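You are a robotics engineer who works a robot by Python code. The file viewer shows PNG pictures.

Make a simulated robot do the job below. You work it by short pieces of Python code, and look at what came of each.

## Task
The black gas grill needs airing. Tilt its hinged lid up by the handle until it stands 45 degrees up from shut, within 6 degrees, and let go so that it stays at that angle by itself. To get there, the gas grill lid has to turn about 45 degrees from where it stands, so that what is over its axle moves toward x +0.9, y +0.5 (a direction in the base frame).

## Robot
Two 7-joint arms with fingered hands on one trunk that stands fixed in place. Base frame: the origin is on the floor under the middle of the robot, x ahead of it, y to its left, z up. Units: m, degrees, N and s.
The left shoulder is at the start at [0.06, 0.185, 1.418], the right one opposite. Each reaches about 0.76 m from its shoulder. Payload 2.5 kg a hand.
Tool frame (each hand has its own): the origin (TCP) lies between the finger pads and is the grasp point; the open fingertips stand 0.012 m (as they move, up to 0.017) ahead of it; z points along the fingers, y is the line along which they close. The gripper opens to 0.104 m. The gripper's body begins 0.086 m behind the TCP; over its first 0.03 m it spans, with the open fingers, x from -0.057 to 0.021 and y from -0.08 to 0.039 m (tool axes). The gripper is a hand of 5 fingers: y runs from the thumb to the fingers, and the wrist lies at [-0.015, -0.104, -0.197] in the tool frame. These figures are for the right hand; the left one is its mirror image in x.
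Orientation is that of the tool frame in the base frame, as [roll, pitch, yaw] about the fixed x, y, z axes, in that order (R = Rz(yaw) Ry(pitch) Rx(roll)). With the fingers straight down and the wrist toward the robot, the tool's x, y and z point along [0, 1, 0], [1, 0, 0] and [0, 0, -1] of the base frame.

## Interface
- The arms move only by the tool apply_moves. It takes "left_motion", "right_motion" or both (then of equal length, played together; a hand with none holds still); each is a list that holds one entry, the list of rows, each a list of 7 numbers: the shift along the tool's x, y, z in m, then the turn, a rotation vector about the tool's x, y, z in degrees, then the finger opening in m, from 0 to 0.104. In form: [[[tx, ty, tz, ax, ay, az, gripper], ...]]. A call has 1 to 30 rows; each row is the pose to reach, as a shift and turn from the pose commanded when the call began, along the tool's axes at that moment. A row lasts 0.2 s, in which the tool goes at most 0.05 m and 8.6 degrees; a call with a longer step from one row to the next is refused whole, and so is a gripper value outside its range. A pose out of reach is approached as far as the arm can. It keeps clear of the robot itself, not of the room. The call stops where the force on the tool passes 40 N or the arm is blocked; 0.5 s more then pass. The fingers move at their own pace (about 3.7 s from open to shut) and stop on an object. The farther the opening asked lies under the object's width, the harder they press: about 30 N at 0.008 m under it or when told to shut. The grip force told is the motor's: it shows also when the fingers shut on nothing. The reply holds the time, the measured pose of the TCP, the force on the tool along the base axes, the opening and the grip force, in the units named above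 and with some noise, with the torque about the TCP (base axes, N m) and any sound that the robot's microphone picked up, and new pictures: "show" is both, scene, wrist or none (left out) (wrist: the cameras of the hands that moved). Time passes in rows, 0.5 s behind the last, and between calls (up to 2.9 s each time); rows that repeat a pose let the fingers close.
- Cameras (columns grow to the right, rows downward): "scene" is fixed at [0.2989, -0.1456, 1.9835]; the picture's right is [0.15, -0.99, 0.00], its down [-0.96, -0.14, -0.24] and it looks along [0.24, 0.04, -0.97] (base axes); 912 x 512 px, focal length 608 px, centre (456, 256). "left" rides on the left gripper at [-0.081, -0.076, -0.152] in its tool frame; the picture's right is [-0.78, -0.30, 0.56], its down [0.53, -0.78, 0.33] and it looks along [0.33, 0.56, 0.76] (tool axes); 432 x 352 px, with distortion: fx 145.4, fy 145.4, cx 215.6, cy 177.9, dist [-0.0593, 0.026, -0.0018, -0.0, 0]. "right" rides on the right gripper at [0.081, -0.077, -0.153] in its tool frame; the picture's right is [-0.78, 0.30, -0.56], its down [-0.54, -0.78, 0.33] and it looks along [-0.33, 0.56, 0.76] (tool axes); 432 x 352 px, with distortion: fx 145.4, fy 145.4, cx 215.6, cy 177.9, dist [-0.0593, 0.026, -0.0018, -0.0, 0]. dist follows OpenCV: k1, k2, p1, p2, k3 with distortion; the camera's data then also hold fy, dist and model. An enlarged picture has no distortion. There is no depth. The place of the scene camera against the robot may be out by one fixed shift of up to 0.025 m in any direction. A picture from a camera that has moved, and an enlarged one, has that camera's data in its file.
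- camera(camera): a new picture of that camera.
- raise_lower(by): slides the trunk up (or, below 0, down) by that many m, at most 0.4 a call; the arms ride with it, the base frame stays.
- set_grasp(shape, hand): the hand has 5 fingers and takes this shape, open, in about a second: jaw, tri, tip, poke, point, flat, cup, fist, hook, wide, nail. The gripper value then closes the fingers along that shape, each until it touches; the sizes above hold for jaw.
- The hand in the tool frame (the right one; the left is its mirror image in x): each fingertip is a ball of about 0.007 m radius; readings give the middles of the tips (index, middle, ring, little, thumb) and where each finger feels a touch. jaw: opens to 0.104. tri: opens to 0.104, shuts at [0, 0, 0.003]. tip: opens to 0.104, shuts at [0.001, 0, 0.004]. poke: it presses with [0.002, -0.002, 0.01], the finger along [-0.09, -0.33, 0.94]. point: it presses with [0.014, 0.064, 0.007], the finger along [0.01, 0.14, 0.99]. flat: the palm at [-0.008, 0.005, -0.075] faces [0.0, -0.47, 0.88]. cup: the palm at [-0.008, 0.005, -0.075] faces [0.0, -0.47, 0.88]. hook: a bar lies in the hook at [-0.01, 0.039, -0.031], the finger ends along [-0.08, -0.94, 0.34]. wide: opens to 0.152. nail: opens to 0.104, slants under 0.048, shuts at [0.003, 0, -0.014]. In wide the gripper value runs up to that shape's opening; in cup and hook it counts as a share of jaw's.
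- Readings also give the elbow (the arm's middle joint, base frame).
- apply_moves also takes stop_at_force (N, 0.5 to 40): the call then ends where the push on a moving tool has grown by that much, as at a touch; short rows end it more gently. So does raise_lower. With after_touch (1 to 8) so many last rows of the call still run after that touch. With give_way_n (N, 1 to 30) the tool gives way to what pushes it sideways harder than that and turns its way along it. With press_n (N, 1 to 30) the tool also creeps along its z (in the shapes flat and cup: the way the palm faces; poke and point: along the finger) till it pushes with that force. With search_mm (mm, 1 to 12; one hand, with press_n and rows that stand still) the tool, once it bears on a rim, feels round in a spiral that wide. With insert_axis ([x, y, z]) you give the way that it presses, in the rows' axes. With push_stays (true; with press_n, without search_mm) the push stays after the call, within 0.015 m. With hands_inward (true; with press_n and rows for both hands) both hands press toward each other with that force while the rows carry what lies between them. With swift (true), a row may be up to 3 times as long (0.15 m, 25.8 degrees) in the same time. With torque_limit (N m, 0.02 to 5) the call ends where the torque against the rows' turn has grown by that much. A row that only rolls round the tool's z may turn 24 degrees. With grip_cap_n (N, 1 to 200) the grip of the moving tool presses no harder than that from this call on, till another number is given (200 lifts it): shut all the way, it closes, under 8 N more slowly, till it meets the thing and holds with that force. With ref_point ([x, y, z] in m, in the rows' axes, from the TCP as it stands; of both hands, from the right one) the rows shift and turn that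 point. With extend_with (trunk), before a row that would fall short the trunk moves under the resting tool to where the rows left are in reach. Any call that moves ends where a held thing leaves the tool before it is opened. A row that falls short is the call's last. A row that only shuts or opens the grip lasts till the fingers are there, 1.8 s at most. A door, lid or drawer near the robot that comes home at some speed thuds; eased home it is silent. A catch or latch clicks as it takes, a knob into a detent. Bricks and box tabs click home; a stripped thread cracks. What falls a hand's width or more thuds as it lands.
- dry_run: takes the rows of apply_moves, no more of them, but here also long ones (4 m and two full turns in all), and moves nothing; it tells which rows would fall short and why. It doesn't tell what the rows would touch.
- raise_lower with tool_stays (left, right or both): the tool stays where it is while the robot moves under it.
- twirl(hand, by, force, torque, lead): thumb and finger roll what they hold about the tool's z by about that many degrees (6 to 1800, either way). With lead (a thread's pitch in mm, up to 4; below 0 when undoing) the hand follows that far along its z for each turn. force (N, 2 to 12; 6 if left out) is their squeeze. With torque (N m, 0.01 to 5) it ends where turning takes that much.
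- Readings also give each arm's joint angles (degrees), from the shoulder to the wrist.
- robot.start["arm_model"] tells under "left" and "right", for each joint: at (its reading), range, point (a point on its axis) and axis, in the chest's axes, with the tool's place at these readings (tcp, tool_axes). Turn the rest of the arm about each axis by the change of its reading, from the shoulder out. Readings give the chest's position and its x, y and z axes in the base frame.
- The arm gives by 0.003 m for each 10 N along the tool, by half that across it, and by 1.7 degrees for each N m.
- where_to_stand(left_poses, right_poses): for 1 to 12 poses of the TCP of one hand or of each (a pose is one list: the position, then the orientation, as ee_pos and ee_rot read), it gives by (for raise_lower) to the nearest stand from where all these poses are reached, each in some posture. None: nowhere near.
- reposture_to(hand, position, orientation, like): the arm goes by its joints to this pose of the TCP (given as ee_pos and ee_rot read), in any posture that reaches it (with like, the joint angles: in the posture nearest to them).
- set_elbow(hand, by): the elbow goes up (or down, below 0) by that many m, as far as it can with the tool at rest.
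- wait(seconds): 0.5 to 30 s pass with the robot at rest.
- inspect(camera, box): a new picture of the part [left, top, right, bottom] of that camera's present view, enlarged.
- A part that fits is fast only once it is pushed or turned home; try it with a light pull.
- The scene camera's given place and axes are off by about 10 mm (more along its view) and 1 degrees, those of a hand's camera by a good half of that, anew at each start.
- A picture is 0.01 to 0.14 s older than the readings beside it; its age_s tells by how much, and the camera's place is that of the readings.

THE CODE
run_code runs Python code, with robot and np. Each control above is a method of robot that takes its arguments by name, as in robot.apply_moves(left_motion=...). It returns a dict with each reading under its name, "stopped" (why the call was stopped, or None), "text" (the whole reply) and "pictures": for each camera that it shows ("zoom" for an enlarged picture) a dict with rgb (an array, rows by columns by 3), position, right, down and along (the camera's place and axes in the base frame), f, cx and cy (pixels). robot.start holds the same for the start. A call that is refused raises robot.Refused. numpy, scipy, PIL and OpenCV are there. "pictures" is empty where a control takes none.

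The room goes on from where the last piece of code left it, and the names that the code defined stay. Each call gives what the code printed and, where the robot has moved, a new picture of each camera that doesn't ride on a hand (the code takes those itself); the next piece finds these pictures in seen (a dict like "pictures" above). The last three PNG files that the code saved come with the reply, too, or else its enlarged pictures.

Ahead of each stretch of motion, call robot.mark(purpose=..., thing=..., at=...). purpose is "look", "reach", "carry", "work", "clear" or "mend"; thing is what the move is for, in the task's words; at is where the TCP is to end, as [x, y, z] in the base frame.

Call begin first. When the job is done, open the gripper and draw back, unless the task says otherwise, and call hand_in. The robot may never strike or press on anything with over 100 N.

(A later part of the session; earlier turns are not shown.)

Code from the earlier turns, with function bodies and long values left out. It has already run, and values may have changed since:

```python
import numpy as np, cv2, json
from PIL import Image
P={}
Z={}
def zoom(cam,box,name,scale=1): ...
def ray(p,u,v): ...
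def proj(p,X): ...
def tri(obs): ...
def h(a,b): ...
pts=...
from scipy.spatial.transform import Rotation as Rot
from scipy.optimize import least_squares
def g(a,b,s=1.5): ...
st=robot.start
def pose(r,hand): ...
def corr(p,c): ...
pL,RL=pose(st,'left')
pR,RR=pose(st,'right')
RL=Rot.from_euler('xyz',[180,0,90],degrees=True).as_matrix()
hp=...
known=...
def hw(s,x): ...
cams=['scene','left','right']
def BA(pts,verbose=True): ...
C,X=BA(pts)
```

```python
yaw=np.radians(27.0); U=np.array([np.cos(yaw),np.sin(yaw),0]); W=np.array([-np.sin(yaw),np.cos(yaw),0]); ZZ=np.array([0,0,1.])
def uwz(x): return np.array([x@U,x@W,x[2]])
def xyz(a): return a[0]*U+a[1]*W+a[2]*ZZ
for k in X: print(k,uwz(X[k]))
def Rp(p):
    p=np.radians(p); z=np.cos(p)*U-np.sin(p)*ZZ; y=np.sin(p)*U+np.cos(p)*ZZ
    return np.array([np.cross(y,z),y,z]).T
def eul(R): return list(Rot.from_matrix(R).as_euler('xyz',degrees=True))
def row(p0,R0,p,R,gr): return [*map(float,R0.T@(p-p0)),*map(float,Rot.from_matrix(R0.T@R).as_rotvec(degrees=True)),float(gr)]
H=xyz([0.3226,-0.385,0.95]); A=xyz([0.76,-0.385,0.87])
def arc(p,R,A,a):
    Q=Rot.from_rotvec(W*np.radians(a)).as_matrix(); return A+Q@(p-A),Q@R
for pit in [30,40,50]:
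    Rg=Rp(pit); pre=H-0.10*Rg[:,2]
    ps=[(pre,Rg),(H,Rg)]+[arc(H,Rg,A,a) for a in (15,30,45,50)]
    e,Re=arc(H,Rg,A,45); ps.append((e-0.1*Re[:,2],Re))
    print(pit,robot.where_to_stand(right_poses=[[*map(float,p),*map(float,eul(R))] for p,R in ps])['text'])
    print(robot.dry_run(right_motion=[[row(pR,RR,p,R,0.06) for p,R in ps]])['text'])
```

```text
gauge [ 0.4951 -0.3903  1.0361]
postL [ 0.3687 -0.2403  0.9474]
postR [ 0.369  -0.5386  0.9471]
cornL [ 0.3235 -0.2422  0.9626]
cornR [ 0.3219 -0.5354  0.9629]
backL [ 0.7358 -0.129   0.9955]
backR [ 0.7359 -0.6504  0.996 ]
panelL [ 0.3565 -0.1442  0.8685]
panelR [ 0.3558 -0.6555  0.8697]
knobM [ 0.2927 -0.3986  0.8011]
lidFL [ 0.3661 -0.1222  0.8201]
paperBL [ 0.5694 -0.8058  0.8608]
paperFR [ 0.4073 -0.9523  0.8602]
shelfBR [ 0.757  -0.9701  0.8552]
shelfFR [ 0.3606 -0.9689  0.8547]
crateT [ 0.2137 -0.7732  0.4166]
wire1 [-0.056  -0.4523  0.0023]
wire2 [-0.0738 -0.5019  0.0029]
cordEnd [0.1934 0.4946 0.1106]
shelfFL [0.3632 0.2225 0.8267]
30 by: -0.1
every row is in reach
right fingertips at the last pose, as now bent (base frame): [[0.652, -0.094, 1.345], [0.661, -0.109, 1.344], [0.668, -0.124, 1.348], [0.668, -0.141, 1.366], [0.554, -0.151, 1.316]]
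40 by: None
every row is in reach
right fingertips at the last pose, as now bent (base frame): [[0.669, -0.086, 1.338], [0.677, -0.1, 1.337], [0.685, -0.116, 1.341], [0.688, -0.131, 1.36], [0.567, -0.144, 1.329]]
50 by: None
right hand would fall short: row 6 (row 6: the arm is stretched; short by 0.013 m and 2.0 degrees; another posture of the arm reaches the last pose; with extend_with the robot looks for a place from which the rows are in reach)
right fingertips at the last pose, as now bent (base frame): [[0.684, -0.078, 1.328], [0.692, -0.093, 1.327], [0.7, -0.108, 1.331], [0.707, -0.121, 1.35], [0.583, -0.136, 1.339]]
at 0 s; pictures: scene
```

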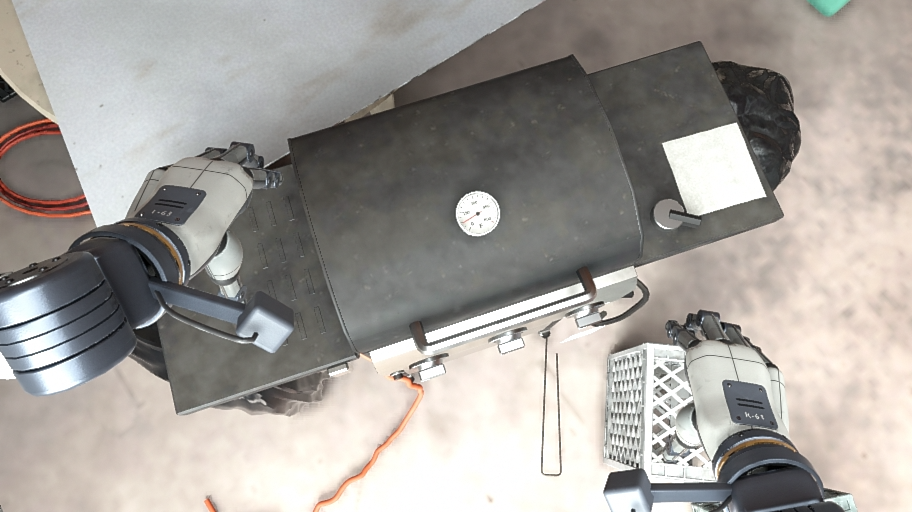

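```python
am=robot.start['arm_model']['right']
def fk(q,am=am):
    pts_=np.array(am['point']+[am['tcp']]); ax=np.array(am['axis']); R=np.array(am['tool_axes']).T
    ax=ax/np.linalg.norm(ax,axis=1)[:,None]
    for i in range(7):
        Q=Rot.from_rotvec(ax[i]*np.radians(q[i]-am['at'][i])).as_matrix()
        pts_[i+1:]=pts_[i]+(pts_[i+1:]-pts_[i])@Q.T; ax[i+1:]=ax[i+1:]@Q.T; R=Q@R
    return pts_,R
for e in [2,10,20,30,45,60,90,120,144]:
    q=list(am['at']);q[3]=e;p_,_=fk(q);print(e,round(np.linalg.norm(p_[5]-p_[1]),3),end='; ')
print()
rg=np.array(am['range'])
def ik(p,R,cz,q0):
    def f(q):
        a,Rq=fk(q); return np.concatenate([(a[-1]+[0,0,cz]-p)*1000,Rot.from_matrix(R.T@Rq).as_rotvec(degrees=True)*3,(q-q0)*0.004,(q-rg.mean(1))/(rg[:,1]-rg[:,0])*0.5])
    s=least_squares(f,q0,bounds=(rg[:,0],rg[:,1])); return s.x,np.linalg.norm(s.fun[:6])
for pit in [30,35,40]:
  for dz in [0,-0.06,-0.1]:
    Rg=Rp(pit); pre=H-0.10*Rg[:,2]
    ps=[(pre,Rg),(H,Rg)]+[arc(H,Rg,A,a) for a in (15,30,45,50)]
    print(pit,dz,[round(float(np.linalg.norm(p+R@[-.015,-.104,-.197]-[.06,-.185,1.419+dz])),3) for p,R in ps])
q=np.array(am['at'])
Rg=Rp(35); pre=H-0.10*Rg[:,2]
ps=[(pre,Rg),(H,Rg)]+[arc(H,Rg,A,a) for a in (15,30,45,50)]
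for p,R in ps:
    q,e=ik(p,R,1.319,q); print(q.round(),round(e,2),fk(q)[0][3]+[0,0,1.319])
```

```text
2 0.531; 10 0.532; 20 0.529; 30 0.522; 45 0.505; 60 0.479; 90 0.403; 120 0.3; 144 0.202; 
30 0 [0.462, 0.522, 0.4, 0.364, 0.439, 0.481]
30 -0.06 [0.41, 0.47, 0.358, 0.345, 0.441, 0.487]
30 -0.1 [0.376, 0.436, 0.334, 0.338, 0.446, 0.494]
35 0 [0.439, 0.505, 0.39, 0.367, 0.452, 0.496]
35 -0.06 [0.388, 0.454, 0.35, 0.35, 0.455, 0.503]
35 -0.1 [0.355, 0.421, 0.327, 0.345, 0.461, 0.511]
40 0 [0.418, 0.49, 0.381, 0.371, 0.466, 0.512]
40 -0.06 [0.368, 0.439, 0.344, 0.358, 0.47, 0.52]
40 -0.1 [0.336, 0.407, 0.323, 0.354, 0.477, 0.528]
[-33.  58. -11. 105.  35.  35.   8.] 0.0 [-0.0039 -0.4121  1.1861]
[ -5.  45. -30.  84.  24.  33.  14.] 0.0 [ 0.06   -0.3674  1.1189]
[  3.  58. -23. 113.  30. -11.  24.] 0.0 [ 0.087  -0.4091  1.1695]
[ 44.  50. -34. 108.  53. -52.  14.] 0.0 [ 0.1981 -0.3841  1.1982]
[ 78.  25. -43.  68.  58. -76.   3.] 0.0 [ 0.3083 -0.2858  1.2805]
[ 90.  12. -43.  41.  57. -77.  -7.] 0.0 [ 0.3272 -0.227   1.3321]
at 0 s; pictures: none, as the robot has not moved
```

```python
from scipy.spatial.transform import Slerp
def smooth(n): t=np.arange(1,n+1)/n; return t*t*(3-2*t)
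def line(p0,R0,p1,R1,g0,g1,n):
    sl=Slerp([0,1],Rot.from_matrix([R0,R1]))
    return [row(p0,R0,p0+(p1-p0)*s,sl(s).as_matrix(),g0+(g1-g0)*s) for s in smooth(n)]
Rg=Rp(37); H=xyz([0.3226,-0.380,0.95]); pre=H-0.10*Rg[:,2]
rows=line(pR,RR,pre,Rg,0.104,0.06,14)
print(robot.dry_run(right_motion=[rows])['text'])
robot.mark(purpose='reach',thing='handle of the gas grill lid',at=[float(v) for v in H])
r=robot.apply_moves(right_motion=[rows],show='wrist'); print(r['text'])
cp,cR=pre,Rg
r_pre=r
p=robot.camera(camera='right')['pictures']['right']; p['cam']='right'; P['right_pre']=p
Image.fromarray(p['rgb']).resize((1296,1056),Image.LANCZOS).save('rpre.png')
```

```text
every row is in reach
right fingertips at the last pose, as now bent (base frame): [[0.42, -0.207, 1.055], [0.429, -0.221, 1.055], [0.434, -0.238, 1.058], [0.426, -0.259, 1.068], [0.359, -0.245, 0.962]]
t: 3.3
left_ee_pos: [0.4324, 0.0652, 1.447]
left_ee_rot: [-179.8, 0.0, 90.0]
left_wrist_force: [-0.6, -0.6, 0.0]
left_moment: [-0.01, -0.01, 0.02]
left_width: 0.1035
left_gripper_force: 0.0
left_shape: jaw
left_fingertips: [[-0.0059, 0.059, 0.0029], [0.0106, 0.0588, 0.0042], [0.0275, 0.0598, 0.0002], [0.0429, 0.0569, -0.0187], [-0.0001, -0.0587, 0.0023]]
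left_joint angles: [110.1, 29.1, -64.5, 101.6, 78.3, -109.2, 67.3]
left_elbow: [0.2883, 0.297, 1.511]
right_ee_pos: [0.3883, -0.2279, 1.0127]
right_ee_rot: [126.9, -0.2, 116.8]
right_wrist_force: [0.0, -0.3, -0.5]
right_moment: [-0.05, 0.0, 0.01]
right_width: 0.0595
right_gripper_force: 0.2
right_shape: jaw
right_fingertips: [[0.0061, 0.0364, 0.0037], [-0.0114, 0.0381, 0.0035], [-0.0271, 0.0379, -0.0002], [-0.0422, 0.04, -0.0113], [-0.0002, -0.0379, 0.003]]
right_joint angles: [-19.8, 10.3, 21.1, 82.2, 124.9, -54.2, -117.8]
right_elbow: [-0.0144, -0.2406, 1.1635]
right joints allow a turn about the tool's z of: [120.0, -310.0]
trunk travel left (down, up): [-0.813, 0.127]
chest position: [-0.0006, 0.0004, 1.4196]
chest axes: [[1.0, 0.0, 0.0], [0.0, 1.0, -0.0001], [0.0, 0.0001, 1.0]]
at 3 s; pictures: scene, rpre.png
```

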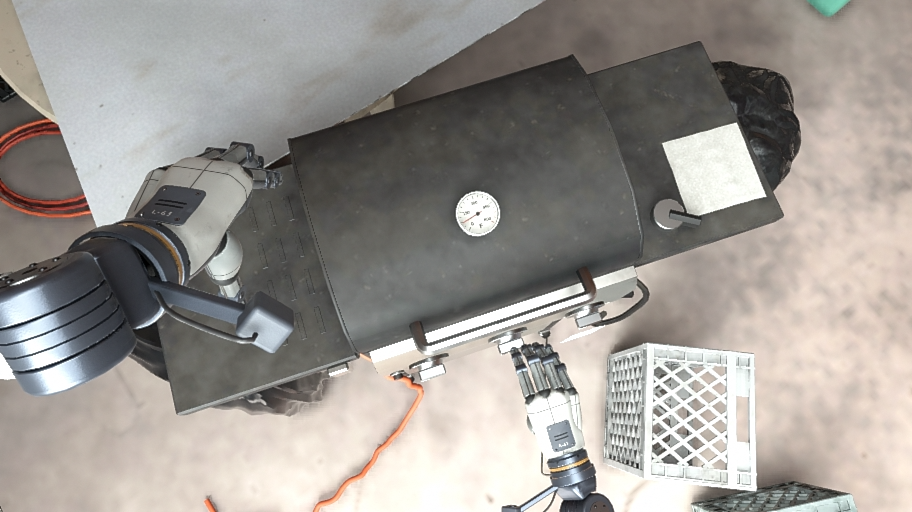

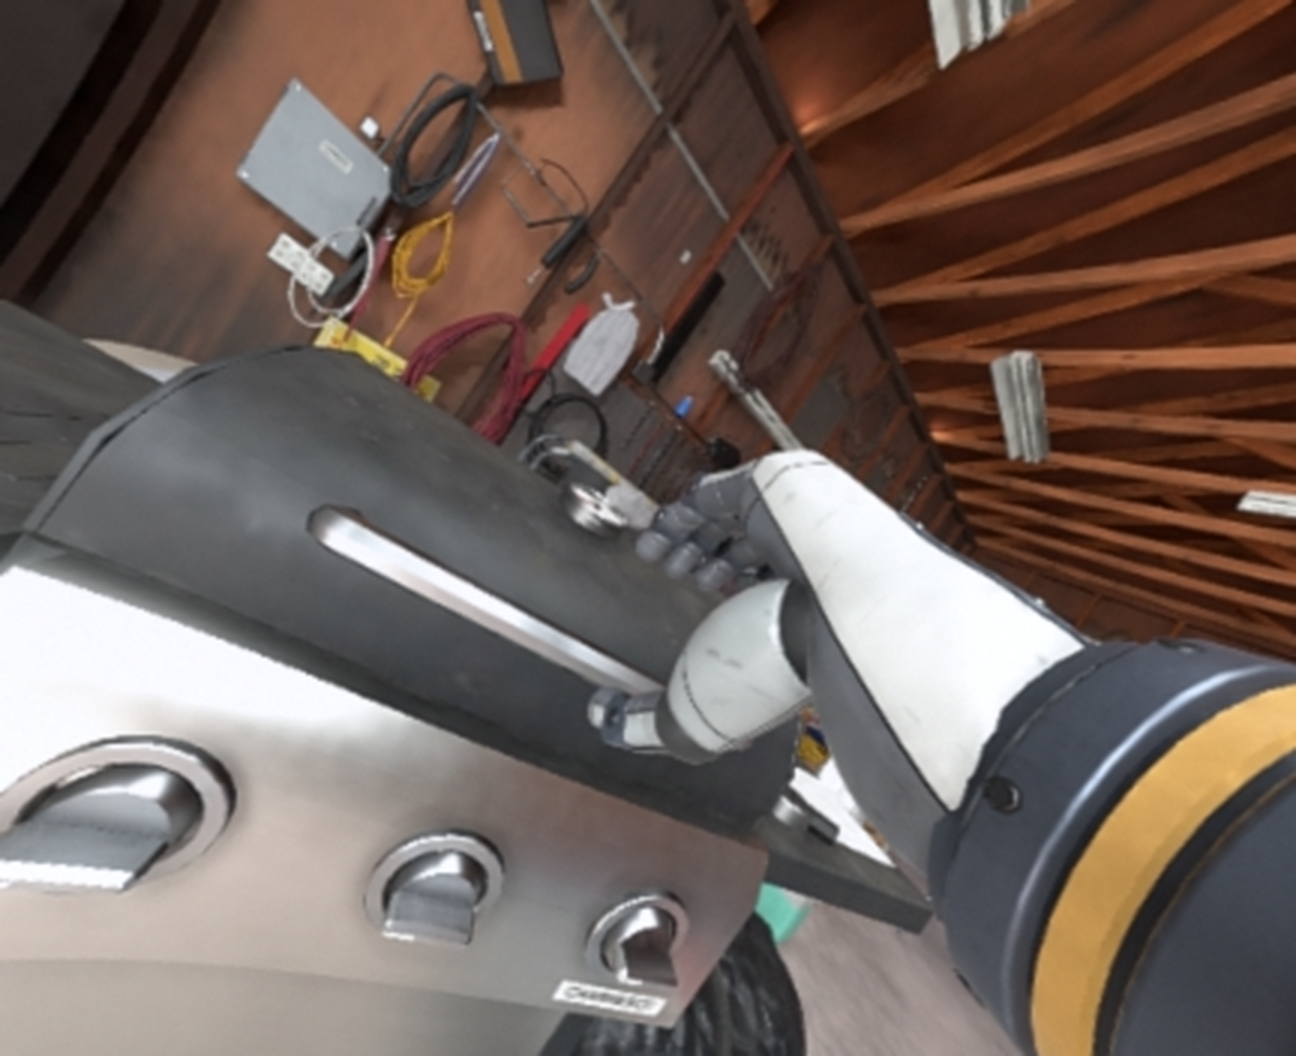

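```python
zoom('right',[90,140,240,260],'r3',3)['cam']='right'
zoom('right',[180,230,330,350],'r4',2)['cam']='right'
zoom('scene',[400,290,700,460],'s6',1.5)['cam']='scene'
pc=corr(P['right_pre'],C['right'])
for k in X: print(k,(proj(pc,X[k])+.5)*3-.5)
```

```text
r3 (349, 432, 3) {'position': array([ 0.2013, -0.2304,  1.0433]), 'right': array([ 0.1103, -0.816 ,  0.5675]), 'down': array([ 0.0617, -0.5642, -0.8233]), 'along': array([ 0.9919,  0.1258, -0.0119]), 'f': 404.8, 'cx': 362.6, 'cy': 109.7, 'age_s': 0.031}
r4 (349, 432, 3) {'position': array([ 0.2013, -0.2304,  1.0433]), 'right': array([ 0.1103, -0.816 ,  0.5675]), 'down': array([ 0.0617, -0.5642, -0.8233]), 'along': array([ 0.9919,  0.1258, -0.0119]), 'f': 403.6, 'cx': 102.3, 'cy': -146.5, 'age_s': 0.031}
s6 (512, 912, 3) {'position': array([ 0.2989, -0.1456,  1.9835]), 'right': array([ 0.1489, -0.9889,  0.    ]), 'down': array([-0.959 , -0.1444, -0.2439]), 'along': array([ 0.2412,  0.0363, -0.9698]), 'f': 1830.4, 'cx': 172.9, 'cy': -102.4, 'age_s': 0.033}
gauge [597.3756 507.3078]
postL [349.3241 524.5268]
postR [709.3399 712.844 ]
cornL [335.7259 517.6211]
cornR [743.9513 730.5479]
backL [389.5316 400.7149]
backR [686.5905 589.3866]
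panelL [ 60.889  556.9093]
panelR [760.5912 835.7641]
knobM [443.548  900.3114]
lidFL [-46.677  610.8206]
paperBL [753.4375 748.0941]
paperFR [895.2512 868.8787]
shelfBR [762.2307 717.6453]
shelfFR [933.1272 913.0029]
crateT [ 607.2565 2220.8374]
wire1 [ 14248097.4066 -32524333.817 ]
wire2 [ 13320702.497  -34915410.4186]
cordEnd [ 531903.5286 -153700.6246]
shelfFL [-102868.0691  -24139.7276]
at 3 s; pictures: r3.png, r4.png, s6.png
```

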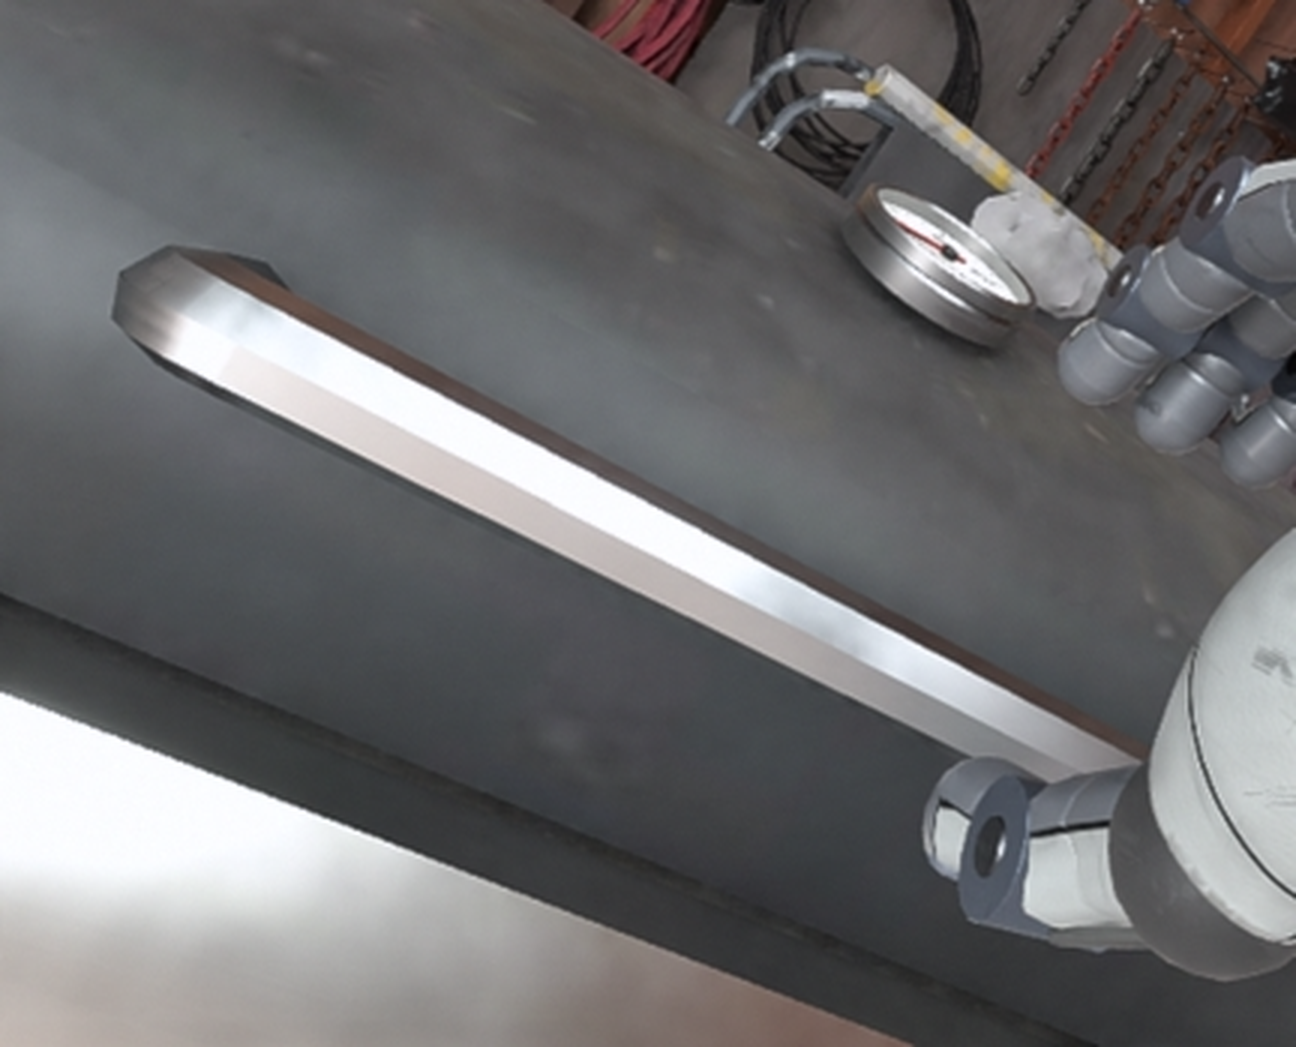

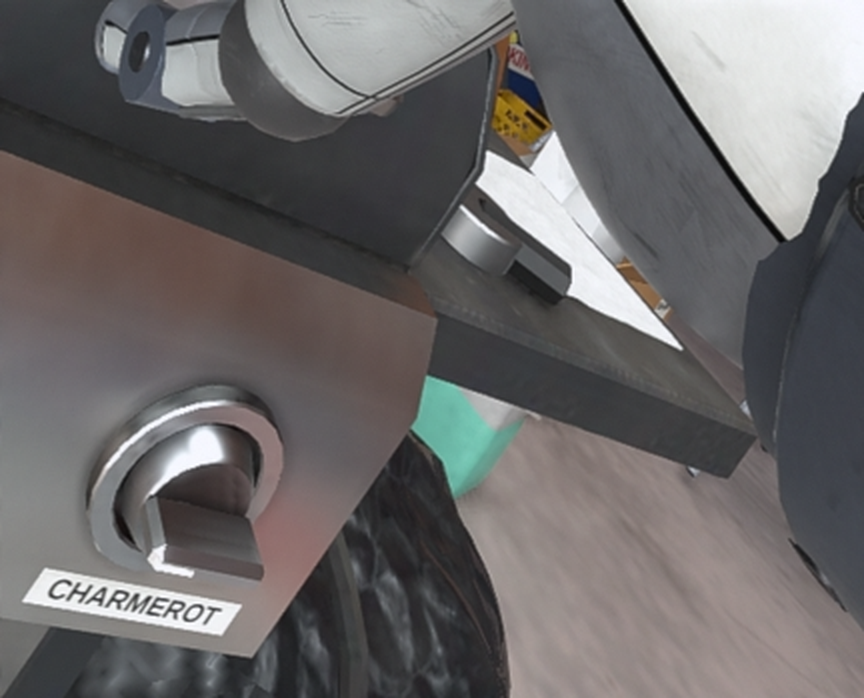

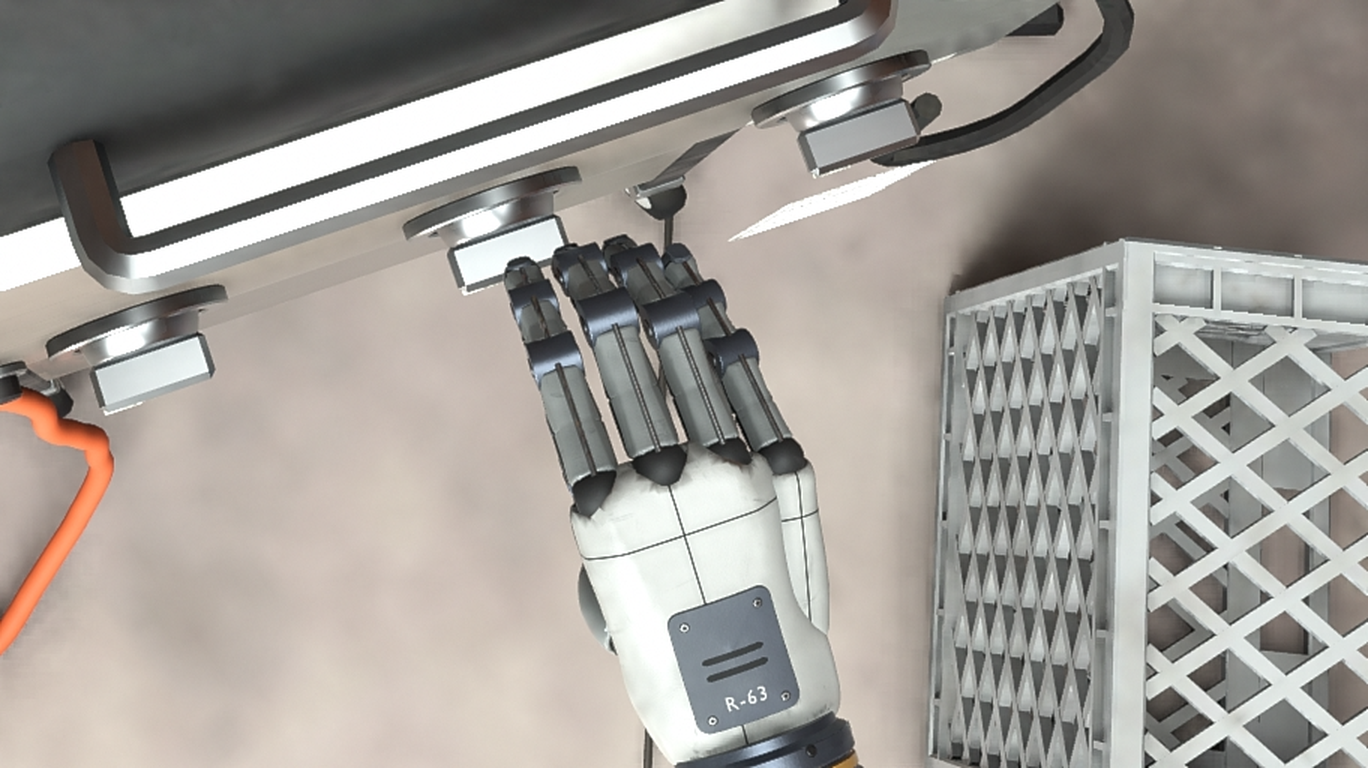

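```python
HP={'R':(pR,RR),'Q':pose(r_pre,'right')}
def hw(s,x): return pL+RL@(np.array(x)*[-1,1,1]) if s=='L' else HP[s][0]+HP[s][1]@x
for k,uv in zip(['sc1','sc2','sc3','sc4'],[(684,628),(757,603),(712,721),(785,696)]): hp[k].append(('Q',Z['s6'],*g(*uv)))
known+= [('Q',Z['s6'],*g(522,275),[.0061,.0364,.0037]),('Q',Z['r3'],*g(1097,368,3),[.0061,.0364,.0037]),('Q',Z['r3'],*g(1171,418,3),[-.0114,.0381,.0035]),('Q',Z['r3'],*g(1254,452,3),[-.0271,.0379,-.0002])]
pts['gauge'].append((Z['r3'],*g(950,252,3)))
pts['paperFR'].append((Z['r4'],*h(682,349)))
pts['shelfFR'].append((Z['r4'],*h(756,434)))
pts['panelFR']=[(Z['s1'],798,151),(Z['r4'],*h(437,319)),(Z['l1'],*h(695,211))]
pts['panelFL']=[(Z['s1'],88,385),(P['right_pre'],*g(14,566,3)),(Z['r1'],*h(158,522))]
pts['labelBL']=[(Z['s6'],*g(728,240)),(Z['r4'],*h(22,602)),(Z['r2'],*h(128,372))]
pts['lidFR']=[(Z['s1'],786,122),(Z['r4'],*h(410,271))]
pts['lidFL'].append((P['right_pre'],*g(22,531,3)))
C,X=BA(pts)
for k in X: print(k,uwz(X[k]))
# bar from outlines
edges=[(Z['r3'],g(290,289,3),g(1145,752,3),g(165,368,3),g(985,757,3)),
(Z['s6'],g(135,238),g(838,7),g(140,293),g(860,56)),
(Z['s1'],(237,330),(655,193),(240,363),(668,222))]
def bres(x):
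    p0=xyz([x[0],-0.389,x[1]]); d=W+x[2]*U; d/=np.linalg.norm(d); out=[]
    for p,*uv in edges:
        pc=corr(p,C[p['cam']])
        for a in uv:
            o,dd=ray(pc,*a); n=np.cross(d,dd); n/=np.linalg.norm(n); out.append((p0-o)@n)
    out=np.array(out); sg=np.array([1,1,-1,-1]*len(edges))
    return (out-sg*x[3])*1000
s=least_squares(bres,[0.32,0.95,0,0.01]); print(s.x,s.fun)
```

```text
69.31467178499263 {'scene': array([-0.0087, -0.0208,  0.022 , -0.0144, -0.0002, -0.005 ]), 'left': array([ 0.0011,  0.002 , -0.0156, -0.002 ,  0.0114, -0.0006]), 'right': array([ 0.005 , -0.0036, -0.0024, -0.0068, -0.0042,  0.0098])}
gauge [ 0.6157 -0.1235  1.0362] [0.0013 0.0009 0.001 ]
postL [ 0.4343 -0.0474  0.9506] [0.002  0.0019 0.0061]
postR [ 0.5693 -0.312   0.9502] [0.003  0.0027 0.0062]
cornL [ 0.3952 -0.0695  0.9658] [0.0018 0.0017 0.0058]
cornR [ 0.5262 -0.3304  0.9661] [0.0026 0.0026 0.0059]
backL [0.7096 0.2171 0.9974] [0.0025 0.0024 0.0037]
backR [ 0.9447 -0.2452  0.9977] [0.004  0.0018 0.0038]
panelL [0.3796 0.0323 0.8722] [0.0016 0.0021 0.0052]
panelR [ 0.61   -0.4216  0.8734] [0.0026 0.0028 0.0054]
knobM [ 0.4378 -0.2224  0.805 ] [0.0019 0.0017 0.0071]
lidFL [0.3753 0.047  0.8712] [0.0025 0.0036 0.004 ]
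paperBL [ 0.8669 -0.4582  0.8634] [0.0031 0.0023 0.0032]
paperFR [ 0.7895 -0.662   0.8628] [0.0026 0.0025 0.0019]
shelfBR [ 1.1057 -0.5185  0.8584] [0.0044 0.0026 0.0033]
shelfFR [ 0.755  -0.6975  0.8582] [0.0025 0.0026 0.0019]
crateT [ 0.5348 -0.5906  0.4227] [0.0035 0.006  0.0136]
wire1 [ 0.1473 -0.4299  0.0028] [0.0038 0.0032 0.0049]
wire2 [ 0.1537 -0.4823  0.0032] [0.004  0.0034 0.0049]
cordEnd [-0.0565  0.5231  0.123 ] [0.0198 0.0301 0.0832]
shelfFL [0.221  0.3569 0.839 ] [0.0051 0.0181 0.0402]
panelFR [ 0.5912 -0.4288  0.8701] [0.0023 0.0016 0.0015]
panelFL [0.364  0.023  0.8696] [0.0013 0.0019 0.0016]
labelBL [ 0.4594 -0.3107  0.779 ] [0.0032 0.0013 0.0033]
lidFR [ 0.6131 -0.4175  0.8708] [0.0052 0.0028 0.0029]
[('lidFL', 'right', array([-5.6914, -4.119 ])), ('labelBL', 'scene', array([-2.9531, -0.3798])), ('labelBL', 'right', array([ -6.4525, -29.6309]))]
[[ 0.0149  0.0516 -0.0156]
 [ 0.0171  0.0433 -0.0393]
 [ 0.01   -0.053  -0.0205]
 [ 0.0003  0.0009 -0.119 ]
 [-0.0237  0.0007 -0.1189]
 [ 0.0004 -0.0237 -0.1376]
 [-0.0237 -0.0235 -0.1377]]
gauge [ 0.4925 -0.3896  1.0362]
postL [ 0.3654 -0.2394  0.9506]
postR [ 0.3656 -0.5365  0.9502]
cornL [ 0.3205 -0.2413  0.9658]
cornR [ 0.3189 -0.5333  0.9661]
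backL [ 0.7308 -0.1287  0.9974]
backR [ 0.7304 -0.6474  0.9977]
panelL [ 0.3529 -0.1435  0.8722]
panelR [ 0.3521 -0.6525  0.8734]
knobM [ 0.2891 -0.3969  0.805 ]
lidFL [ 0.3558 -0.1285  0.8712]
paperBL [ 0.5644 -0.8018  0.8634]
paperFR [ 0.4029 -0.9483  0.8628]
shelfBR [ 0.7498 -0.964   0.8584]
shelfFR [ 0.3561 -0.9643  0.8582]
crateT [ 0.2084 -0.769   0.4227]
wire1 [-0.0639 -0.4499  0.0028]
wire2 [-0.082  -0.4995  0.0032]
cordEnd [0.1871 0.4917 0.123 ]
shelfFL [0.3589 0.2177 0.839 ]
panelFR [ 0.3321 -0.6504  0.8701]
panelFL [ 0.3347 -0.1448  0.8696]
labelBL [ 0.2683 -0.4854  0.779 ]
lidFR [ 0.3568 -0.6503  0.8708]
[0.3181 0.9591 0.0006 0.0098] [ 0.9958 -1.16   -1.1595  1.316  -0.0139  0.121   0.0634 -0.0482  0.0648
 -0.0061 -0.0621 -0.1078]
at 3 s; pictures: none, as the robot has not moved
```

```python
pts['labelBL']=pts['labelBL'][:2]; del pts['lidFL'][2]
C,X=BA(pts,False); print(C)
for k in X: print(k,uwz(X[k]))
s=least_squares(bres,[0.32,0.95,0,0.01]); print(s.x,s.fun)
B=xyz([s.x[0],-0.380,s.x[1]]); G=B+0.006*Rg[:,2]; print(B,G,Rg.T@(G-cp))
A=xyz([0.752,-0.38,0.87])
ps=[(G,Rg)]+[arc(G,Rg,A,a) for a in range(5,51,5)]
print(robot.dry_run(right_motion=[[row(cp,cR,p,R,0.06) for p,R in ps]])['text'])
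q=np.array(r_pre['right_joint angles'])
for p,R in ps:
    q,e=ik(p,R,1.419,q); print(q.round(),round(e,2),fk(q)[0][3]+[0,0,1.419])
```

```text
{'scene': array([-0.0096, -0.0206,  0.0218, -0.0139,  0.0012, -0.0049]), 'left': array([ 0.0007,  0.0023, -0.0145, -0.0007,  0.0129, -0.0011]), 'right': array([ 0.0046, -0.0036, -0.0018, -0.0073, -0.0023,  0.0091])}
gauge [ 0.4926 -0.3903  1.0361]
postL [ 0.366  -0.2403  0.9482]
postR [ 0.366  -0.5383  0.9479]
cornL [ 0.321  -0.2422  0.9636]
cornR [ 0.3191 -0.535   0.9639]
backL [ 0.7322 -0.1295  0.9948]
backR [ 0.732  -0.6496  0.9955]
panelL [ 0.3534 -0.1444  0.8696]
panelR [ 0.3523 -0.6548  0.8711]
knobM [ 0.2893 -0.3984  0.8024]
lidFL [ 0.3584 -0.127   0.8721]
paperBL [ 0.5644 -0.8033  0.8633]
paperFR [ 0.4028 -0.9497  0.863 ]
shelfBR [ 0.7499 -0.9657  0.8583]
shelfFR [ 0.356  -0.9657  0.8584]
crateT [ 0.208  -0.7715  0.4211]
wire1 [-0.0641 -0.4524  0.0025]
wire2 [-0.0821 -0.502   0.003 ]
cordEnd [0.1875 0.492  0.1165]
shelfFL [0.36   0.2193 0.8324]
panelFR [ 0.3323 -0.6511  0.8703]
panelFL [ 0.3343 -0.1464  0.8702]
labelBL [ 0.2685 -0.4852  0.7795]
lidFR [ 0.357  -0.6511  0.8709]
[0.3181 0.9592 0.0009 0.0097] [ 0.9446 -1.1392 -1.1586  1.346  -0.006   0.1279  0.06   -0.0608  0.0727
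  0.0007 -0.0655 -0.1204]
[ 0.456  -0.1942  0.9592] [ 0.4602 -0.192   0.9556] [-0.      0.0047  0.0969]
every row is in reach
right fingertips at the last pose, as now bent (base frame): [[0.686, -0.071, 1.252], [0.694, -0.086, 1.252], [0.702, -0.1, 1.256], [0.71, -0.113, 1.268], [0.622, -0.11, 1.249]]
[   1.    7.   19.   53.  122.  -58. -131.] 0.0 [ 0.0829 -0.2223  1.1518]
[  -6.    9.   13.   74.  114.  -44. -113.] 0.0 [ 0.0534 -0.232   1.1524]
[ -8.  17.   3.  87. 103. -31. -91.] 0.0 [ 0.0454 -0.267   1.1613]
[ -5.  26.  -4.  97.  79. -25. -56.] 0.0 [ 0.0589 -0.3008  1.1743]
[  2.  29.  -7. 102.  56. -33. -29.] 0.0 [ 0.0864 -0.3124  1.1815]
[ 12.  33. -14. 104.  46. -41. -11.] 0.0 [ 0.1264 -0.3286  1.1993]
[ 25.  36. -22. 102.  45. -50.  -1.] 0.0 [ 0.1723 -0.3368  1.2249]
[ 39.  35. -30.  95.  46. -58.   4.] 0.0 [ 0.2176 -0.331   1.2542]
[ 52.  31. -37.  85.  49. -64.   4.] 0.0 [ 0.2588 -0.3123  1.2864]
[ 64.  24. -41.  70.  51. -68.   1.] 0.0 [ 0.2941 -0.2811  1.3227]
[ 76.  13. -42.  48.  52. -70.  -6.] 0.0 [ 0.3218 -0.2323  1.3688]
at 3 s; pictures: scene
```

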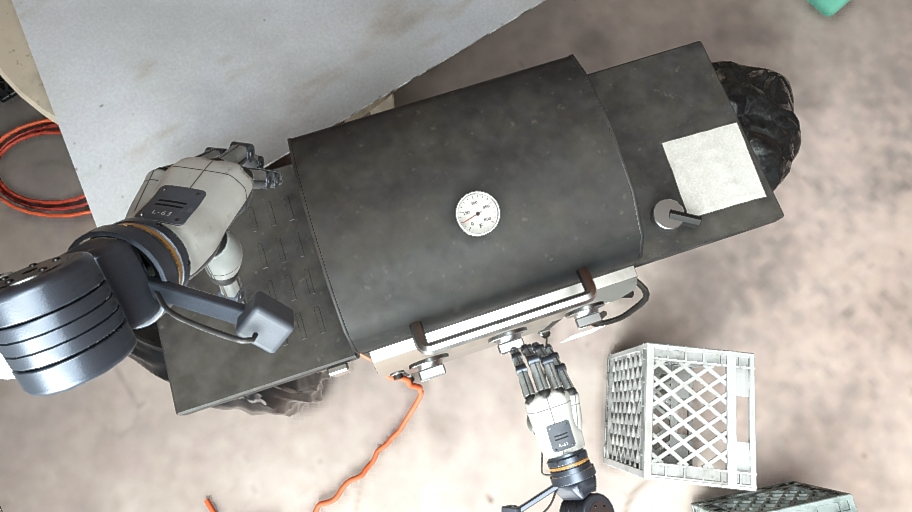

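```python
def show(r):
    print({k:r.get(k) for k in ['t','stopped']}); print('\n'.join(l for l in r['text'].split('\n') if not l.startswith('left') and not l.startswith('chest axes')))
robot.mark(purpose='reach',thing='handle of the gas grill lid',at=[float(v) for v in G])
r=robot.apply_moves(right_motion=[line(cp,cR,G,Rg,0.06,0.05,8)]); show(r); cp,cR=G,Rg
zoom('right',[130,140,280,270],'r5',3)['cam']='right'
zoom('scene',[420,260,620,373],'s7',1.5)['cam']='scene'
```

```text
{'t': 5.4, 'stopped': None}
t: 5.4
right_ee_pos: [0.4606, -0.1922, 0.9555]
right_ee_rot: [127.0, -0.1, 116.7]
right_wrist_force: [0.1, -1.1, 0.4]
right_moment: [0.02, 0.02, -0.02]
right_width: 0.0504
right_gripper_force: 0.0
right_shape: jaw
right_fingertips: [[0.0061, 0.0317, 0.0042], [-0.0107, 0.0326, 0.0037], [-0.0268, 0.033, 0.0], [-0.042, 0.0354, -0.0112], [0.0001, -0.0333, 0.0034]]
right_joint angles: [0.5, 7.4, 17.1, 53.5, 124.3, -56.7, -131.3]
right_elbow: [0.0795, -0.2237, 1.1528]
right joints allow a turn about the tool's z of: [40.0, -330.0]
trunk travel left (down, up): [-0.813, 0.127]
chest position: [-0.0007, 0.0003, 1.4195]
r5 (349, 432, 3) {'position': array([ 0.2749, -0.1948,  0.9858]), 'right': array([ 0.1121, -0.8149,  0.5687]), 'down': array([ 0.0592, -0.5658, -0.8225]), 'along': array([ 0.9919,  0.1259, -0.0152]), 'f': 379.0, 'cx': 244.8, 'cy': 100.4, 'age_s': 0.015}
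s7 (512, 912, 3) {'position': array([ 0.2989, -0.1456,  1.9835]), 'right': array([ 0.1489, -0.9889,  0.    ]), 'down': array([-0.959 , -0.1444, -0.2439]), 'along': array([ 0.2412,  0.0363, -0.9698]), 'f': 2753.7, 'cx': 166.0, 'cy': -18.1, 'age_s': 0.016}
at 5 s; pictures: scene, r5.png, s7.png
```

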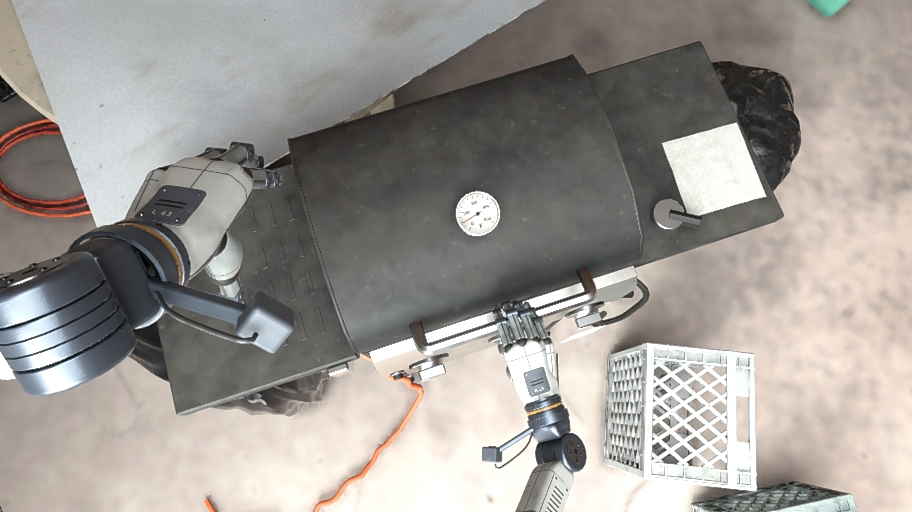

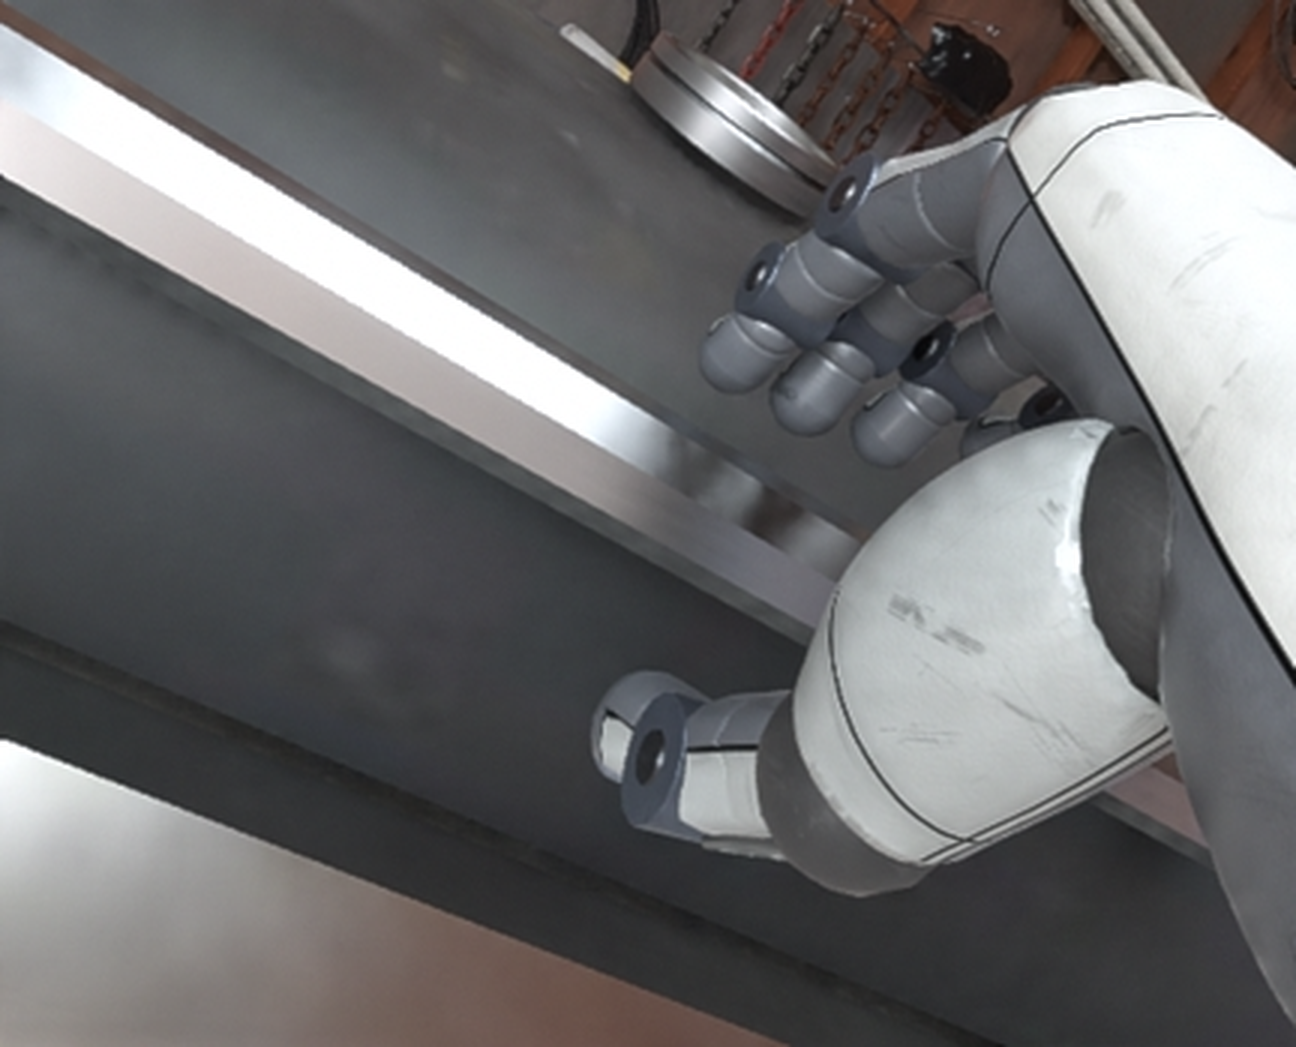

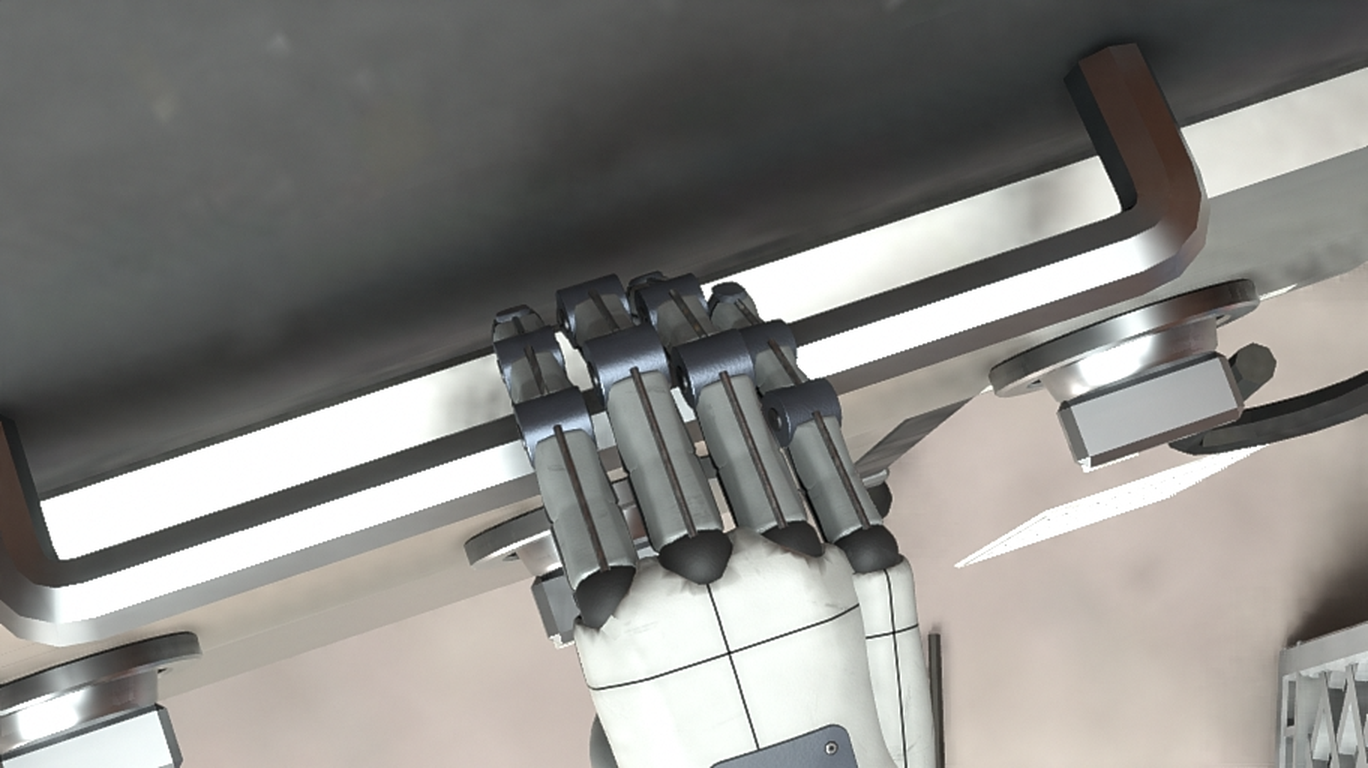

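```python
r=robot.apply_moves(right_motion=[[[0,0,0,0,0,0,0.0]]]); show(r); r_grip=r
zoom('right',[130,140,280,270],'r6',3)['cam']='right'
p=robot.camera(camera='right')['pictures']['right']; p['cam']='right'; P['right_grip']=p
Image.fromarray(p['rgb']).resize((1296,1056),Image.LANCZOS).save('rgrip.png')
zoom('scene',[280,40,680,265],'s8',1.5)['cam']='scene'
```

```text
{'t': 7.5, 'stopped': None}
t: 7.5
right_ee_pos: [0.4615, -0.1915, 0.9553]
right_ee_rot: [127.0, 0.8, 117.0]
right_wrist_force: [5.4, 1.6, 0.5]
right_mean force: [1.28, 0.5, 0.55]
right_moment: [-0.29, -0.13, 0.09]
right_width: 0.0108
right_gripper_force: 30.0
right_shape: jaw
right_fingertips: [[0.0062, 0.013, 0.0048], [-0.0109, 0.0132, 0.0042], [-0.0278, 0.0136, 0.0], [-0.0438, 0.0112, -0.0126], [0.0008, -0.0156, 0.0013]]
right_touch: [[0.0058, 0.0079, 0.0021], [-0.0107, 0.0095, 0.0017], [-0.028, 0.0085, -0.0007], [-0.0422, 0.0081, -0.0089], [0.0009, -0.0109, 0.0002]]
right_joint angles: [0.8, 7.4, 17.1, 53.2, 124.0, -56.7, -132.2]
right_elbow: [0.0827, -0.2249, 1.1516]
right joints allow a turn about the tool's z of: [40.0, -330.0]
trunk travel left (down, up): [-0.813, 0.127]
chest position: [-0.0001, 0.0006, 1.4194]
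r6 (349, 432, 3) {'position': array([ 0.2754, -0.1939,  0.9848]), 'right': array([ 0.1111, -0.8057,  0.5817]), 'down': array([ 0.0642, -0.5784, -0.8133]), 'along': array([ 0.9918,  0.1278, -0.0125]), 'f': 379.0, 'cx': 244.8, 'cy': 100.4, 'age_s': 0.038}
s8 (512, 912, 3) {'position': array([ 0.2989, -0.1456,  1.9835]), 'right': array([ 0.1489, -0.9889,  0.    ]), 'down': array([-0.959 , -0.1444, -0.2439]), 'along': array([ 0.2412,  0.0363, -0.9698]), 'f': 1383.0, 'cx': 401.4, 'cy': 491.5, 'age_s': 0.04}
at 7 s; pictures: scene, r6.png, rgrip.png, s8.png
```

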